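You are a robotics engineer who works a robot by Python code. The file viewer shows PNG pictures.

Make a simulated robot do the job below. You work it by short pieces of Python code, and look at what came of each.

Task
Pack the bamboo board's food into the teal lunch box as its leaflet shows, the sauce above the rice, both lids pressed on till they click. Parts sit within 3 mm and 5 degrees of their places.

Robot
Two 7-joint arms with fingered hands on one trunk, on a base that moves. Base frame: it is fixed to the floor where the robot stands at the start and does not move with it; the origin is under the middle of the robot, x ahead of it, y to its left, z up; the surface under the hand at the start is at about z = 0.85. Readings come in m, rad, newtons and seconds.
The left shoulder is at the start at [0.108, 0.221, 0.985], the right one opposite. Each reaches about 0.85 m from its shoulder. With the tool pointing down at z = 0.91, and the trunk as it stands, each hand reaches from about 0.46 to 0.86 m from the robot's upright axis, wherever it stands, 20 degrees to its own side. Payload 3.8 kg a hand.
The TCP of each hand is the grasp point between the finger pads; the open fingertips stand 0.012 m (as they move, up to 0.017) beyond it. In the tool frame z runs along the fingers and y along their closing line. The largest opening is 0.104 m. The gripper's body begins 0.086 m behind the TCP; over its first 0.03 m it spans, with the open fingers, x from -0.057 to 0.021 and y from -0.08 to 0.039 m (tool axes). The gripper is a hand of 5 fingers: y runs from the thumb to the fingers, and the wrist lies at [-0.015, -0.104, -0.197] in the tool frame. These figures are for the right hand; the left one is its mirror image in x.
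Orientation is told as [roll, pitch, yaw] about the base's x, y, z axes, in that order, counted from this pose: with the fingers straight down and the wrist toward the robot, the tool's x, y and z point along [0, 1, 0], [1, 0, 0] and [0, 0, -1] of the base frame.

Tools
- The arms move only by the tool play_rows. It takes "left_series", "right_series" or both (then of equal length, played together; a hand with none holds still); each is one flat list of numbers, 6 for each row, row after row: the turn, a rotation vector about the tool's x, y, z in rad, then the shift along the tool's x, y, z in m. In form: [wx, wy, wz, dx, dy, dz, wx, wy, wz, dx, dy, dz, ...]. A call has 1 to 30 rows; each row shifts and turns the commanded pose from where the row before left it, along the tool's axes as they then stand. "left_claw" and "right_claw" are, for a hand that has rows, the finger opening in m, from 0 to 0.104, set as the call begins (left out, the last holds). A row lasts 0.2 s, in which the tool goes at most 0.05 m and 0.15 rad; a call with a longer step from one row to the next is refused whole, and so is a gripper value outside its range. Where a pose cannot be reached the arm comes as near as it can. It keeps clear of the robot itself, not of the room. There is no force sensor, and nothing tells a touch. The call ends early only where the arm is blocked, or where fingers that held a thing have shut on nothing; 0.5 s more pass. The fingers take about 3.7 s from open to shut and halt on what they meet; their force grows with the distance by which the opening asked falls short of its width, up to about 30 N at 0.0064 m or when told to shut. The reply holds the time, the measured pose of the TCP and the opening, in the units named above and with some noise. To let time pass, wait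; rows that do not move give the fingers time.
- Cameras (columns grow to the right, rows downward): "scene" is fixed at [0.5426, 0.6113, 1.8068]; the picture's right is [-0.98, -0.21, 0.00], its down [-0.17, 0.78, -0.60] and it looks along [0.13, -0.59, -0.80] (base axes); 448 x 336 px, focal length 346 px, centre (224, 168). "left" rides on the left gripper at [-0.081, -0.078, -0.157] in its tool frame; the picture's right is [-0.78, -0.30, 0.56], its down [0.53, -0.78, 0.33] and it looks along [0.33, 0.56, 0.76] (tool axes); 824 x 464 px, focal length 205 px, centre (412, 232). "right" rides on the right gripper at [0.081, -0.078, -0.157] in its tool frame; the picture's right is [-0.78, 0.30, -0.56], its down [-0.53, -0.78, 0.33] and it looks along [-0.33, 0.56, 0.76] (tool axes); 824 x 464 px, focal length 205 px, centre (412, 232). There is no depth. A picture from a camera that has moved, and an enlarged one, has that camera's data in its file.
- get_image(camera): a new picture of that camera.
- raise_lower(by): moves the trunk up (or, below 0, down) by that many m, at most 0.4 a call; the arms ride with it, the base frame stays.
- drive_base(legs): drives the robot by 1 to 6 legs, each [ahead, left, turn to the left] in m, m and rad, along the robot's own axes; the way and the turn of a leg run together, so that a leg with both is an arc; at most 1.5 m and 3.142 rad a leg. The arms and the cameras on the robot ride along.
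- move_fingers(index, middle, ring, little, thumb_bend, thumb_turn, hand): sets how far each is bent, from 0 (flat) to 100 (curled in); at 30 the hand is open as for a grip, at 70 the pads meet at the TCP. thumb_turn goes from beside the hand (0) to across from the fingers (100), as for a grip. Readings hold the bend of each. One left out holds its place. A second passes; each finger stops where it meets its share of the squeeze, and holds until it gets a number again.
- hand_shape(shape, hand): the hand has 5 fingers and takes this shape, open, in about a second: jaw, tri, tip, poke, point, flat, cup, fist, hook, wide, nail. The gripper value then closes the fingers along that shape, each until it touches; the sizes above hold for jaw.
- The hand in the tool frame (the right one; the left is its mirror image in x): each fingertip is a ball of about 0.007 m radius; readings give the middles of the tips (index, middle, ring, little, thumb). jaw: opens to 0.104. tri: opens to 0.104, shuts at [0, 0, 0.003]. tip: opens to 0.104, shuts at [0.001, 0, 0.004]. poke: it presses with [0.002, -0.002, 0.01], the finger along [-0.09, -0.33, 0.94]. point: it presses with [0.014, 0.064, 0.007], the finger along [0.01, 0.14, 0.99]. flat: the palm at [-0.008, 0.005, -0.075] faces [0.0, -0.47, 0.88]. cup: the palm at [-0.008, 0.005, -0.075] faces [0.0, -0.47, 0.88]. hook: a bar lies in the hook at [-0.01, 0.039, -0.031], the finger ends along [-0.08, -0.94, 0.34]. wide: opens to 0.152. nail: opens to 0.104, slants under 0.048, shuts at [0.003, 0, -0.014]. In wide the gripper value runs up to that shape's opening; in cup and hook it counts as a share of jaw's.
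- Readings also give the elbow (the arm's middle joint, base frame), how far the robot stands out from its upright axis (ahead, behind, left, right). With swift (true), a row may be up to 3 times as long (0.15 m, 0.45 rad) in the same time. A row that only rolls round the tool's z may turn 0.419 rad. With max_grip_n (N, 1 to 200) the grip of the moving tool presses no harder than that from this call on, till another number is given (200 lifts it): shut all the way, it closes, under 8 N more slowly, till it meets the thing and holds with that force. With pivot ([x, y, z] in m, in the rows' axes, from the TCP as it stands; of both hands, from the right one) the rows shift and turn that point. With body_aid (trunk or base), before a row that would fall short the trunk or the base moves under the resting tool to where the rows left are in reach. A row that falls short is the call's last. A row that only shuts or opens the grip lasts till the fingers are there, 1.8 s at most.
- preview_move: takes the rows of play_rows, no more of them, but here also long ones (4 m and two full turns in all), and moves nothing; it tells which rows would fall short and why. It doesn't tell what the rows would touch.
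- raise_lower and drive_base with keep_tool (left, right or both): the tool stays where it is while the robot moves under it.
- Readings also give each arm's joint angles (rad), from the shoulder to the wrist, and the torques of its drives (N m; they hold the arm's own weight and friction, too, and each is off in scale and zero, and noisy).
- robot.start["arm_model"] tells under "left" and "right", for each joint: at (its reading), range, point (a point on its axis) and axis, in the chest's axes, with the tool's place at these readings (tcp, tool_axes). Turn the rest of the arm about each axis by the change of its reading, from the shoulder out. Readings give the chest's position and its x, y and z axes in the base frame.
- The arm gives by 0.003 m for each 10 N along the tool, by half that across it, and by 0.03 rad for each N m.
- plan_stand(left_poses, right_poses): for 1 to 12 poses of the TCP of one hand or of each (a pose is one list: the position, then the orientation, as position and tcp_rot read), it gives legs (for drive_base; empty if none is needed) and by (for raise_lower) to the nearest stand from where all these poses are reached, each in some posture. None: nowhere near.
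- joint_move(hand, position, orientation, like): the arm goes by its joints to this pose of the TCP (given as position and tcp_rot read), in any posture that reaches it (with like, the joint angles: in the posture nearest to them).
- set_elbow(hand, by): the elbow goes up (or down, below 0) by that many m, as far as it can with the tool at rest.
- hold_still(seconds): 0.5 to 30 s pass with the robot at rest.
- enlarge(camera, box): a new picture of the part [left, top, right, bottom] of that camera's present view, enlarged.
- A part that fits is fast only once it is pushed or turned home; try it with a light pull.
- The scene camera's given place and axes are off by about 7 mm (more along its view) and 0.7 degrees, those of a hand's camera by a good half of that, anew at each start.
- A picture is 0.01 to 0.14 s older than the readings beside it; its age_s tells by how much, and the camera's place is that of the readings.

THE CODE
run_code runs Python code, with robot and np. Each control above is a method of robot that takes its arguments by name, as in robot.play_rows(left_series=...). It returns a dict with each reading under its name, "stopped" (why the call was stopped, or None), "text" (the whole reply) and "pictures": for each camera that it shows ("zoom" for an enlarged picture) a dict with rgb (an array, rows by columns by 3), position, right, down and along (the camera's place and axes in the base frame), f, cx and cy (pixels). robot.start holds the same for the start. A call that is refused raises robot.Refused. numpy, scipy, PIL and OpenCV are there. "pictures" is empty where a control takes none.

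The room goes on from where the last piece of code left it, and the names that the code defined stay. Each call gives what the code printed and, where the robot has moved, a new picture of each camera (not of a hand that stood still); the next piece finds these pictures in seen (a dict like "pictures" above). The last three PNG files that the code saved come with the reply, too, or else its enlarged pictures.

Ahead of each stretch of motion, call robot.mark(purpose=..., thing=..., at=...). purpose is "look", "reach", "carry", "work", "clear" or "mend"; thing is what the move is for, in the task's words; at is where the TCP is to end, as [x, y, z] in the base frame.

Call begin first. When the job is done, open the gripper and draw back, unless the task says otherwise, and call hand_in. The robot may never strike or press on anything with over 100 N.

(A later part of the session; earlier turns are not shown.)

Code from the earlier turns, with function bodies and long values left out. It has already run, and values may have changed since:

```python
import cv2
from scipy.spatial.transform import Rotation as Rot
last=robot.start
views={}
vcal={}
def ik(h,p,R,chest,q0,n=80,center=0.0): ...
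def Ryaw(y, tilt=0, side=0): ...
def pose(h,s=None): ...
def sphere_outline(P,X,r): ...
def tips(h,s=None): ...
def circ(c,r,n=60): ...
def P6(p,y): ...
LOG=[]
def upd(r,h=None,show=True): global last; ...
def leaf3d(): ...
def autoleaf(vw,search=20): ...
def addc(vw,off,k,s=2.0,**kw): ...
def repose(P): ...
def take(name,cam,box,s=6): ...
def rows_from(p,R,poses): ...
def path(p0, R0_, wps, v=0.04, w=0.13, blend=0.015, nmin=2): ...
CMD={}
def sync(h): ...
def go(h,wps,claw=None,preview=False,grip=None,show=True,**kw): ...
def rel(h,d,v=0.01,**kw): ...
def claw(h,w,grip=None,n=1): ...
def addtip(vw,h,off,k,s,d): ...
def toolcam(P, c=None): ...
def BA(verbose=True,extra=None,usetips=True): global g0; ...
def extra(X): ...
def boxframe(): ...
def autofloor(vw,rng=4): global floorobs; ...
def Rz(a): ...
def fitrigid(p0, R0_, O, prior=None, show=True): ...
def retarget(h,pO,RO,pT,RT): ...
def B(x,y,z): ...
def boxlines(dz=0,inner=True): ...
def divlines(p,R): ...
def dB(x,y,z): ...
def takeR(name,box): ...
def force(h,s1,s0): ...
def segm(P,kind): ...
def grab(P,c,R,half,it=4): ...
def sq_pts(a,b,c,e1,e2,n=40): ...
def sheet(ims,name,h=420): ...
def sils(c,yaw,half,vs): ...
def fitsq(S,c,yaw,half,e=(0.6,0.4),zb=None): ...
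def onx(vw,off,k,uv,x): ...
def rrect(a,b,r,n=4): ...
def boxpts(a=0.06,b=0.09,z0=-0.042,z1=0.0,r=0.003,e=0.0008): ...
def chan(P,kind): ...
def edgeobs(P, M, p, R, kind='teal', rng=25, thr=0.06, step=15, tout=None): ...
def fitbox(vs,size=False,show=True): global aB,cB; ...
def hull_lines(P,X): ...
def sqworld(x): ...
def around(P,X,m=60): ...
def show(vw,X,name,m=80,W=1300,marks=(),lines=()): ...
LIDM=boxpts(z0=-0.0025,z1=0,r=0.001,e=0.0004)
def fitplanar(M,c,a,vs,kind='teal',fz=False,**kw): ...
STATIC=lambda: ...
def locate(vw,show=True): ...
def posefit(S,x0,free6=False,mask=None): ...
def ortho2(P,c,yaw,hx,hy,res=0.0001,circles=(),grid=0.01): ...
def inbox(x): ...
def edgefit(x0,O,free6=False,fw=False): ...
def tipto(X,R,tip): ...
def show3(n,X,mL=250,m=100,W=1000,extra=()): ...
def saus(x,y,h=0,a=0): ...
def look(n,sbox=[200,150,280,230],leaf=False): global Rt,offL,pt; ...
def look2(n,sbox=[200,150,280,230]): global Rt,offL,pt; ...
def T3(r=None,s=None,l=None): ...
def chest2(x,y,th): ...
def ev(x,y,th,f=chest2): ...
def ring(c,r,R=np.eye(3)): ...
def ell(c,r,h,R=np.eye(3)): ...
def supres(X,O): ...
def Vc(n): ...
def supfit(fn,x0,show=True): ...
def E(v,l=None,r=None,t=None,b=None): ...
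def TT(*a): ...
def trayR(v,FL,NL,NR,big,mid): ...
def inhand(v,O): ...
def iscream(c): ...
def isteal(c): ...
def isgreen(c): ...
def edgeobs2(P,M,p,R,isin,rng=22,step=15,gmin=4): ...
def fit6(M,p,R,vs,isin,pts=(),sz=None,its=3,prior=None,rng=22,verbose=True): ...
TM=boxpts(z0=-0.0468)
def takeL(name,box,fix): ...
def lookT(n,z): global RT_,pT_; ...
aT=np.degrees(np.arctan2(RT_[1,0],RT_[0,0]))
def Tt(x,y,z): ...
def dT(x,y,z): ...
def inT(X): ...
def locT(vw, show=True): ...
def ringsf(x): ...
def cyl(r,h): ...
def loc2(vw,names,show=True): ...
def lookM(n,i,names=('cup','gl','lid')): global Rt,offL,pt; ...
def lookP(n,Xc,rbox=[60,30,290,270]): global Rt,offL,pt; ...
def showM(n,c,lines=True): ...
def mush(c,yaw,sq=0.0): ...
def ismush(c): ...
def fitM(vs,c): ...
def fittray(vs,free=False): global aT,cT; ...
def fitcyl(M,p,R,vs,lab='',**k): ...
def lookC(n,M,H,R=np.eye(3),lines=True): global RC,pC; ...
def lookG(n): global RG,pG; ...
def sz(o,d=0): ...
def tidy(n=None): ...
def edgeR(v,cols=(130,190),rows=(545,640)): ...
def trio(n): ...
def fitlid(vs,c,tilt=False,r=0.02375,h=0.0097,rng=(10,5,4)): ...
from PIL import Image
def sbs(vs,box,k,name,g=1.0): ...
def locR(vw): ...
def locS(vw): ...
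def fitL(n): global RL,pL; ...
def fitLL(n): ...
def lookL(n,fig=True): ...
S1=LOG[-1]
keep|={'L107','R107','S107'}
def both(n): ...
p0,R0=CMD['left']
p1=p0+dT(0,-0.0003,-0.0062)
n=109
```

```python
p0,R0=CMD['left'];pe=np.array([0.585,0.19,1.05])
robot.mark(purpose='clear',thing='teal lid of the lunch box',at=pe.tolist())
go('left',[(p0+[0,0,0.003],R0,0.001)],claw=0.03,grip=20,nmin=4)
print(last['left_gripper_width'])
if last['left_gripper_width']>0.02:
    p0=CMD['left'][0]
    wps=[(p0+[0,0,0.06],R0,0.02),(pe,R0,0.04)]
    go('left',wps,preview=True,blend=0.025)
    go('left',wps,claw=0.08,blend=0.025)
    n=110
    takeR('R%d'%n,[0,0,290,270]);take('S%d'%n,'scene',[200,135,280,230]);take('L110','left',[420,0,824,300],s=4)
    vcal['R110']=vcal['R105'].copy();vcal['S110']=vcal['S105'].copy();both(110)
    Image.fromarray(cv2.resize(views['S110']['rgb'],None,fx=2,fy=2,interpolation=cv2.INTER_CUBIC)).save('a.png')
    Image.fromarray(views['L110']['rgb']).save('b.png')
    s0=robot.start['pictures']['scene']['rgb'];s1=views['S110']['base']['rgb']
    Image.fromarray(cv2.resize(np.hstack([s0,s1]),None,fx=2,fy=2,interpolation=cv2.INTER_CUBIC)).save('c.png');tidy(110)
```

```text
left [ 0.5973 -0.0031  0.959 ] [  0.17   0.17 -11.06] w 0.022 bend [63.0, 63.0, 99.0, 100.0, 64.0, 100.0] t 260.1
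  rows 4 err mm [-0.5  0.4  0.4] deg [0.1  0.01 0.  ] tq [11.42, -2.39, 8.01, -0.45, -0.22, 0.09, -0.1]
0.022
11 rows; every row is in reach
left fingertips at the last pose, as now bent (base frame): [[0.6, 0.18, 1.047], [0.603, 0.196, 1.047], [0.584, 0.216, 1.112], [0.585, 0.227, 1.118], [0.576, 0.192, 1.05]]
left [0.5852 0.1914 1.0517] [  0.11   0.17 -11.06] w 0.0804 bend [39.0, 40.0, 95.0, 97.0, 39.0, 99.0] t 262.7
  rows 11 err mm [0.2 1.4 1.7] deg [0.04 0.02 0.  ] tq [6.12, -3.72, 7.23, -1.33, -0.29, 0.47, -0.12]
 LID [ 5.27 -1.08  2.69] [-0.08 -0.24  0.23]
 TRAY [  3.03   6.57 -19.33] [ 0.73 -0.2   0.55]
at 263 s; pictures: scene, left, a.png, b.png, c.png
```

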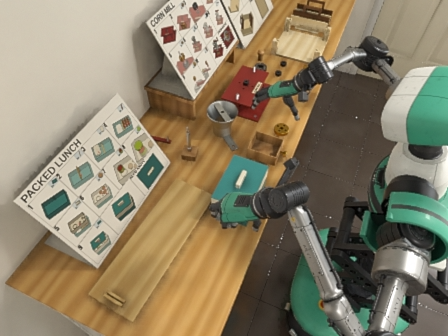

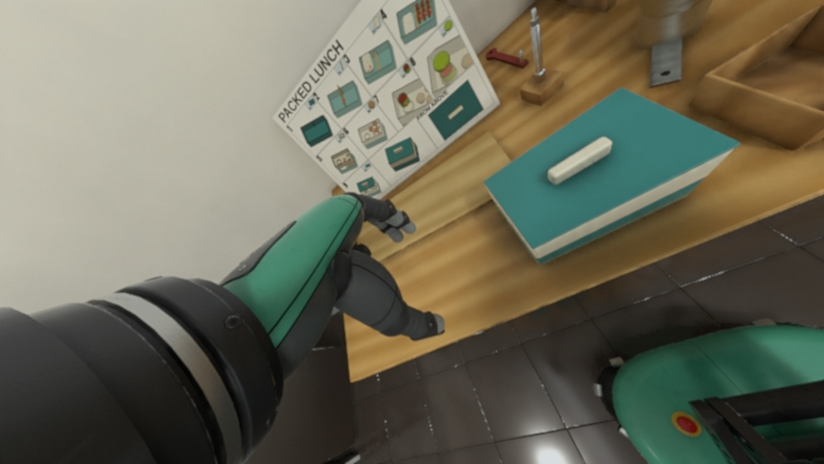

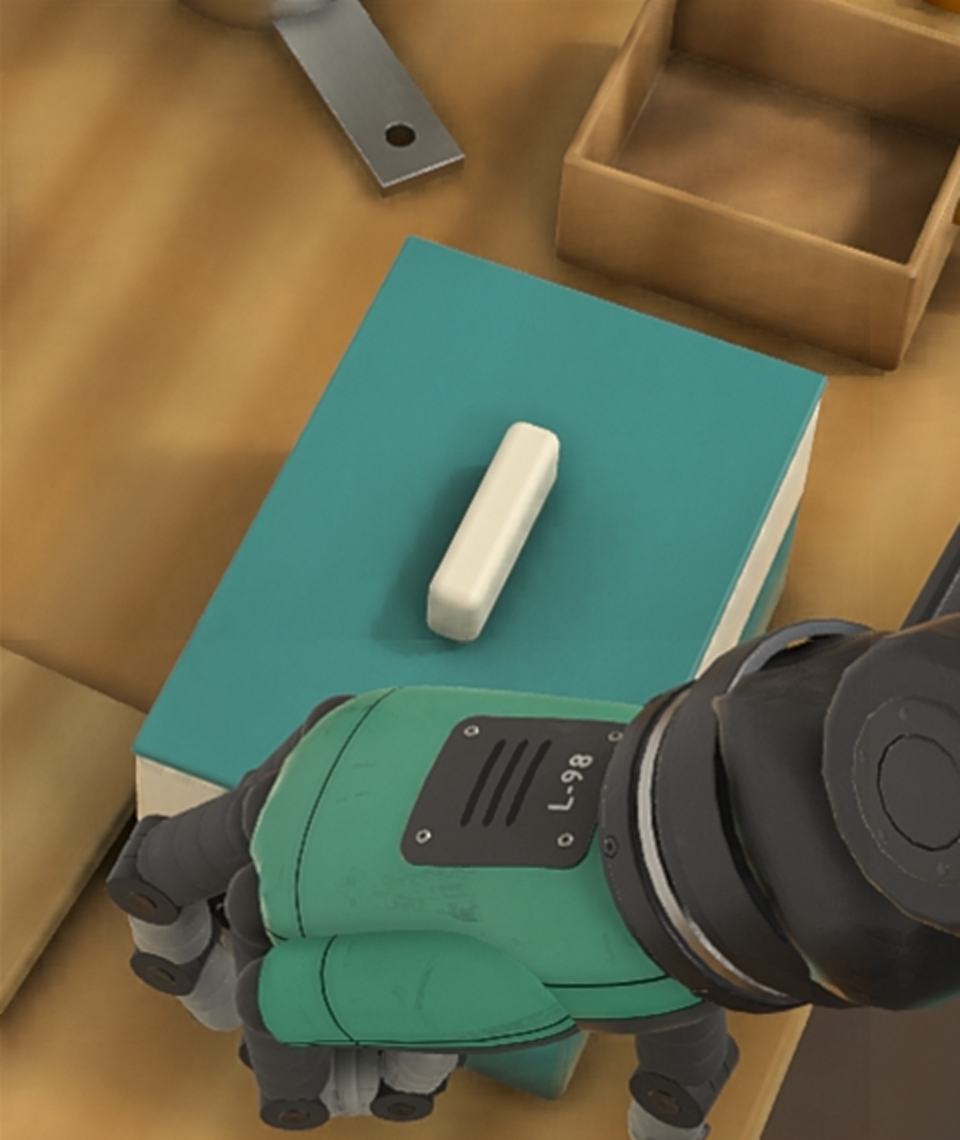

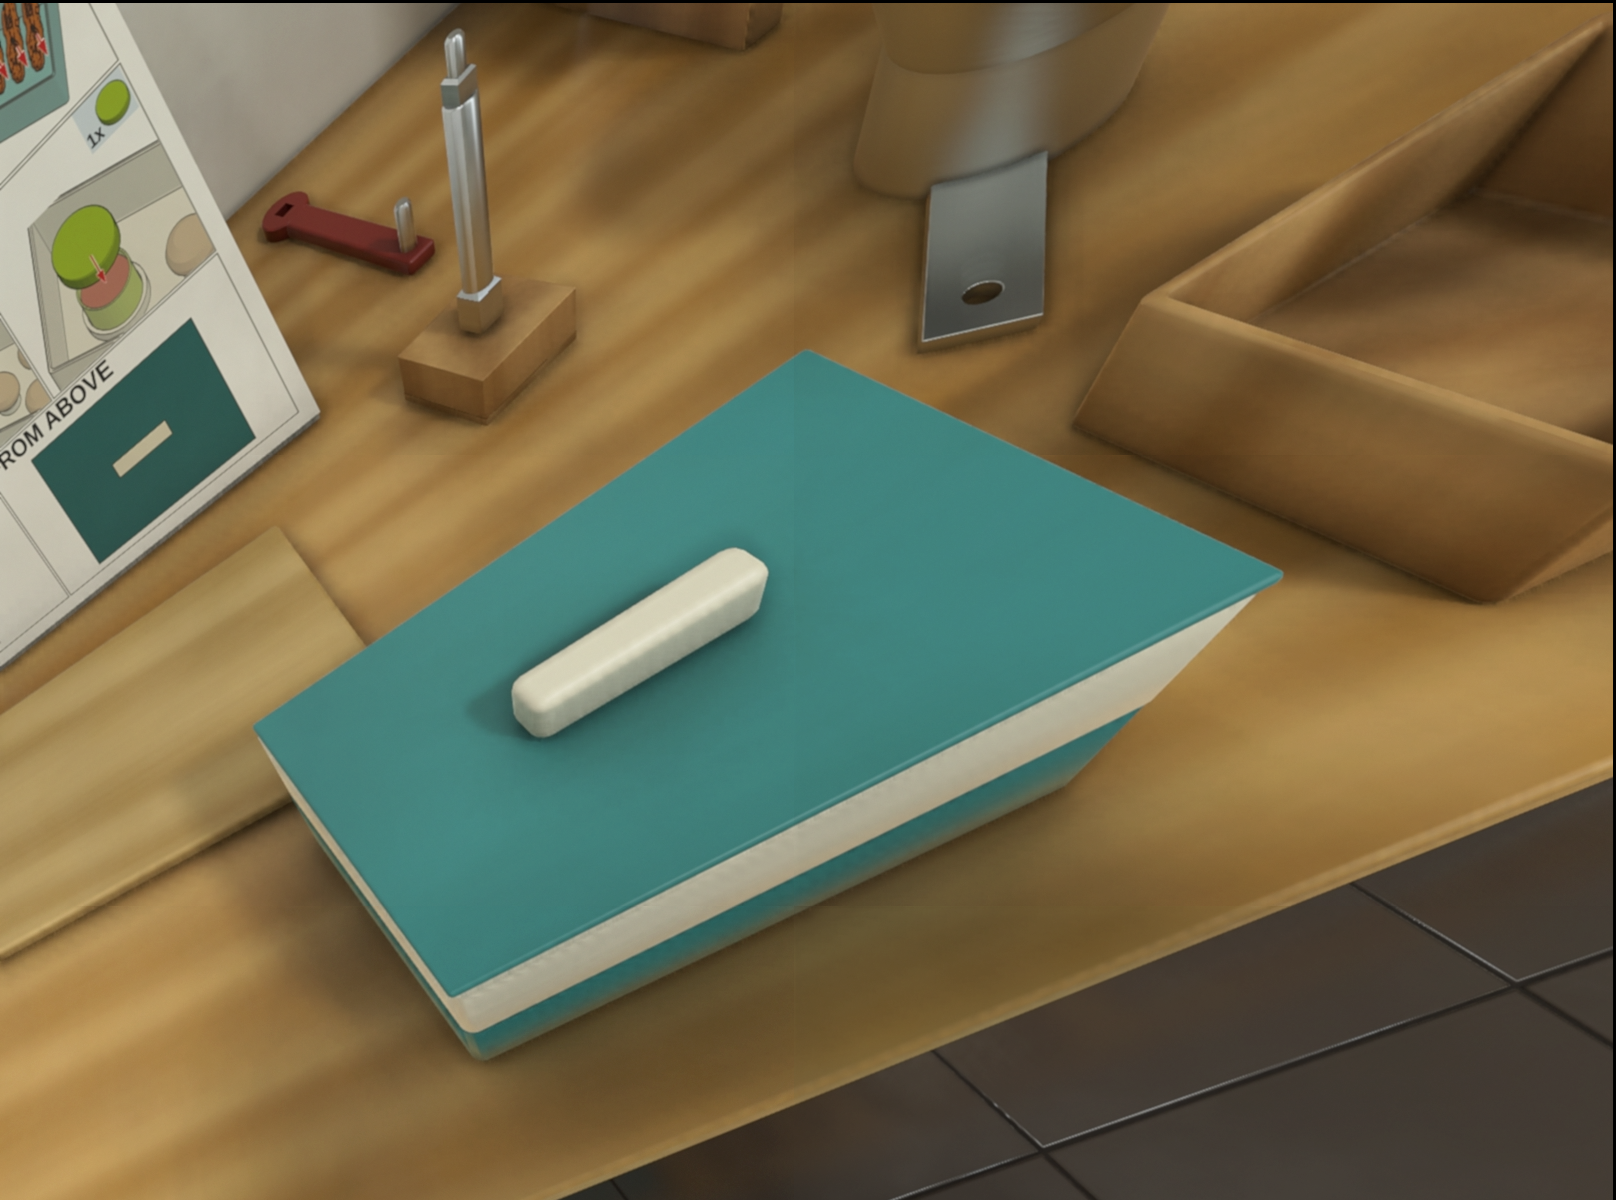

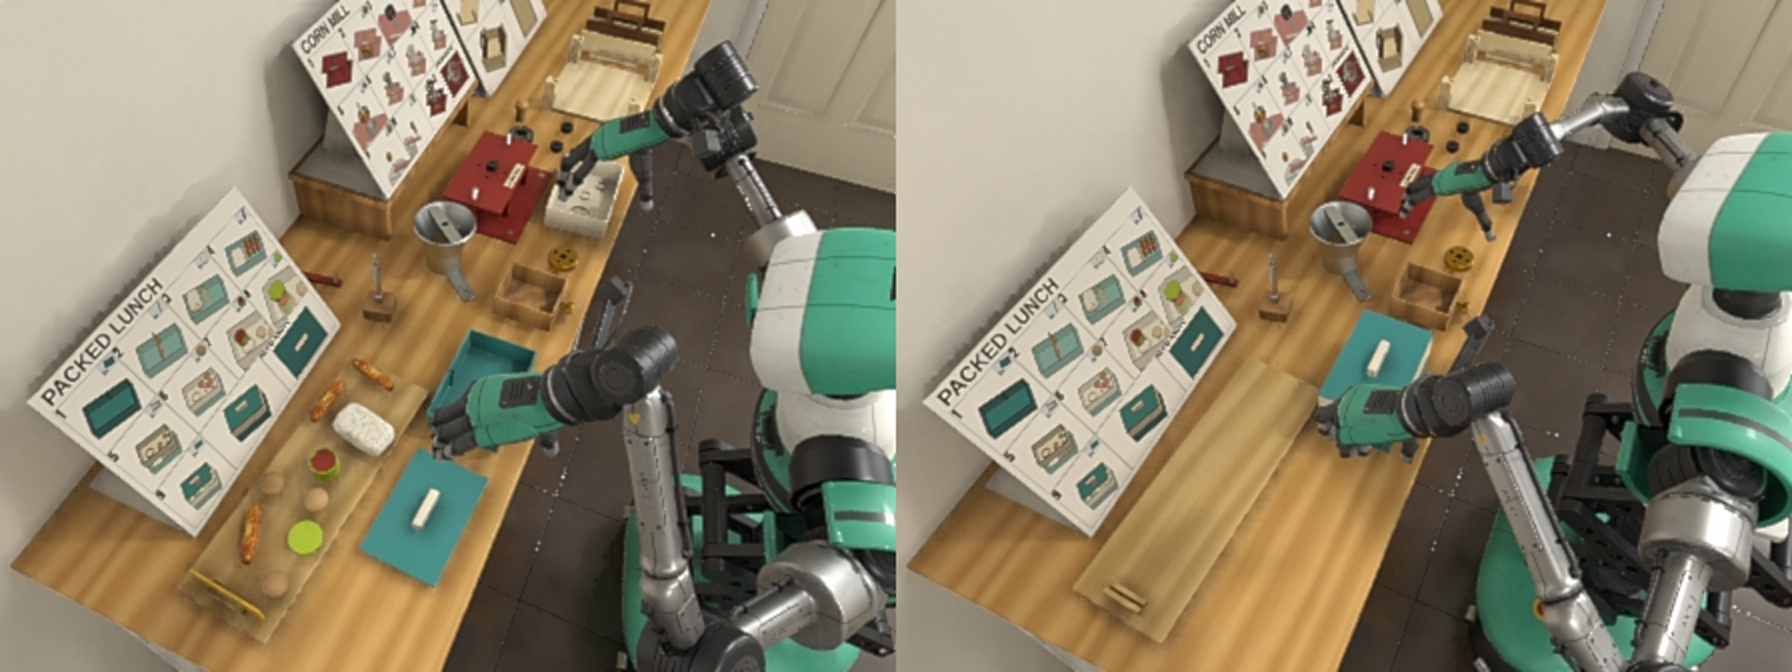

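```python
print(np.array(LOG[-2]['left_fingertips'])[[0,1,4]])
vs=['R110','S110']
pl,Rl,_=fit6(LIDM,Tt(0.005,-0.001,0.0025),Rz(aT+0.3),vs,isteal,its=4,rng=14,verbose=False)
pr,Rr,_=fit6(TM,Tt(0.0052,-0.0007,0.0003),Rz(aT+0.6),vs,iscream,its=4,rng=12,verbose=True,prior=[1,1,1,.001,.001,1])
print('tray',inT(pr),np.degrees(Rot.from_matrix(Rz(-aT)@Rr).as_rotvec()).round(2))
print('lid on tray',((pl-pr)@Rr*1000).round(2),np.degrees(Rot.from_matrix(Rr.T@Rl).as_rotvec()).round(2))
sbs(['R109','R110'],[740,1220,1180,1580],1.6,'a.png',1.2)
sbs(['R109','R110'],[1400,740,1640,1140],2.2,'b.png',1.2)
Image.fromarray(cv2.resize(views['L110']['rgb'][690:1090,220:760],None,fx=2.4,fy=2.4,interpolation=cv2.INTER_CUBIC)).save('c.png');tidy(110)
```

```text
[[-0.0079  0.0165  0.0033]
 [ 0.008   0.0168  0.0031]
 [-0.0012 -0.0089 -0.0002]]
n [75, 8] mad 0.04 size [120.  180.   46.8] in box [ 3.87 -2.1  46.66] [-0.13 -0.07  0.33]
tray [ 5.28 -0.63 -0.01] [-0.13 -0.07  0.59]
lid on tray [-0.01 -0.45  2.69] [ 0.04 -0.17 -0.36]
at 263 s; pictures: a.png, b.png, c.png
```

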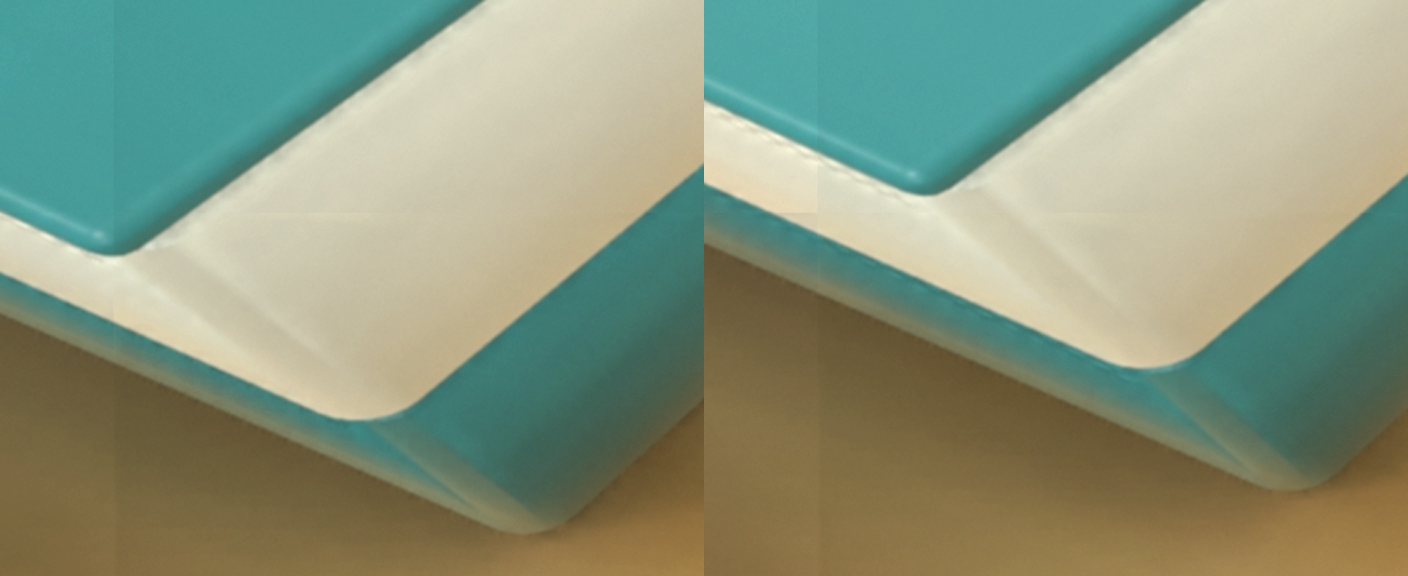

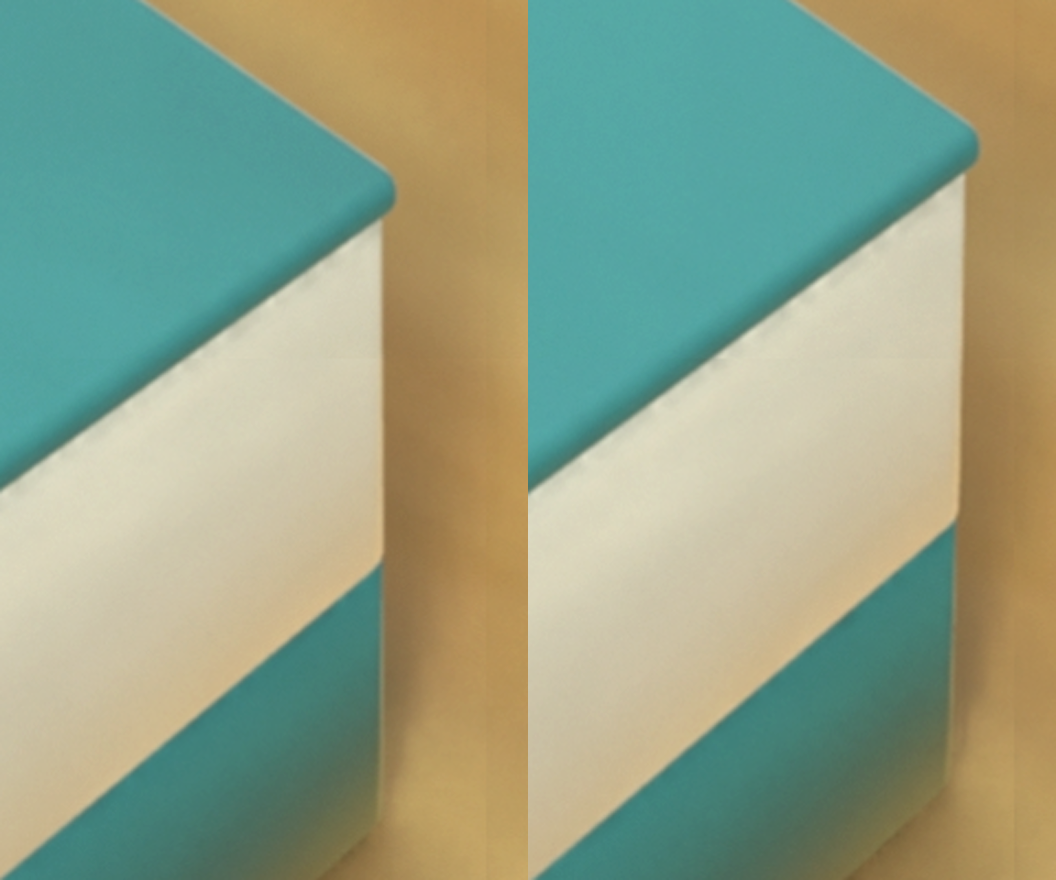

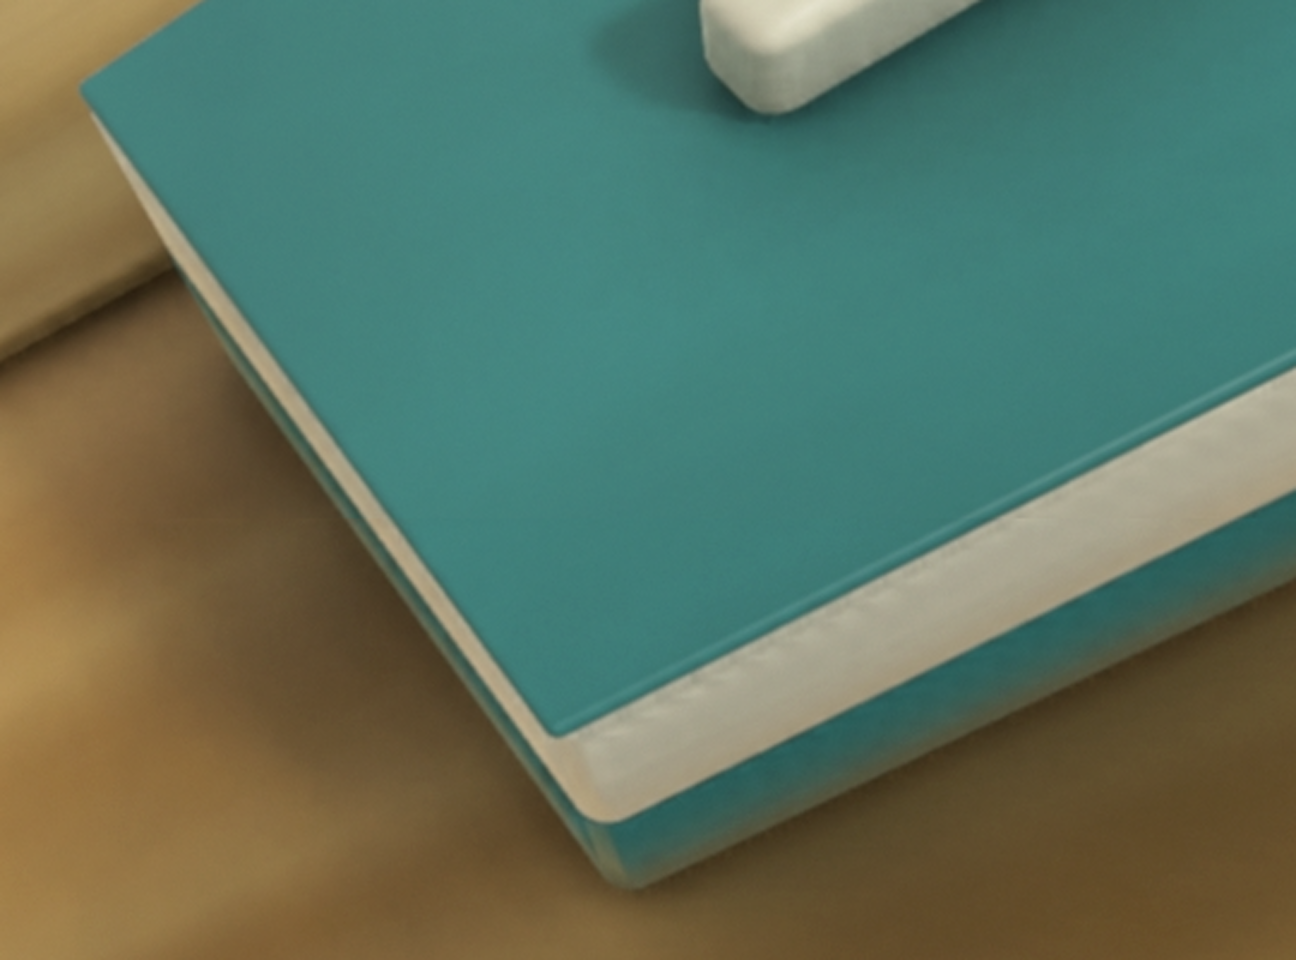

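Request:
hand_in()

```text
Handed in.
```

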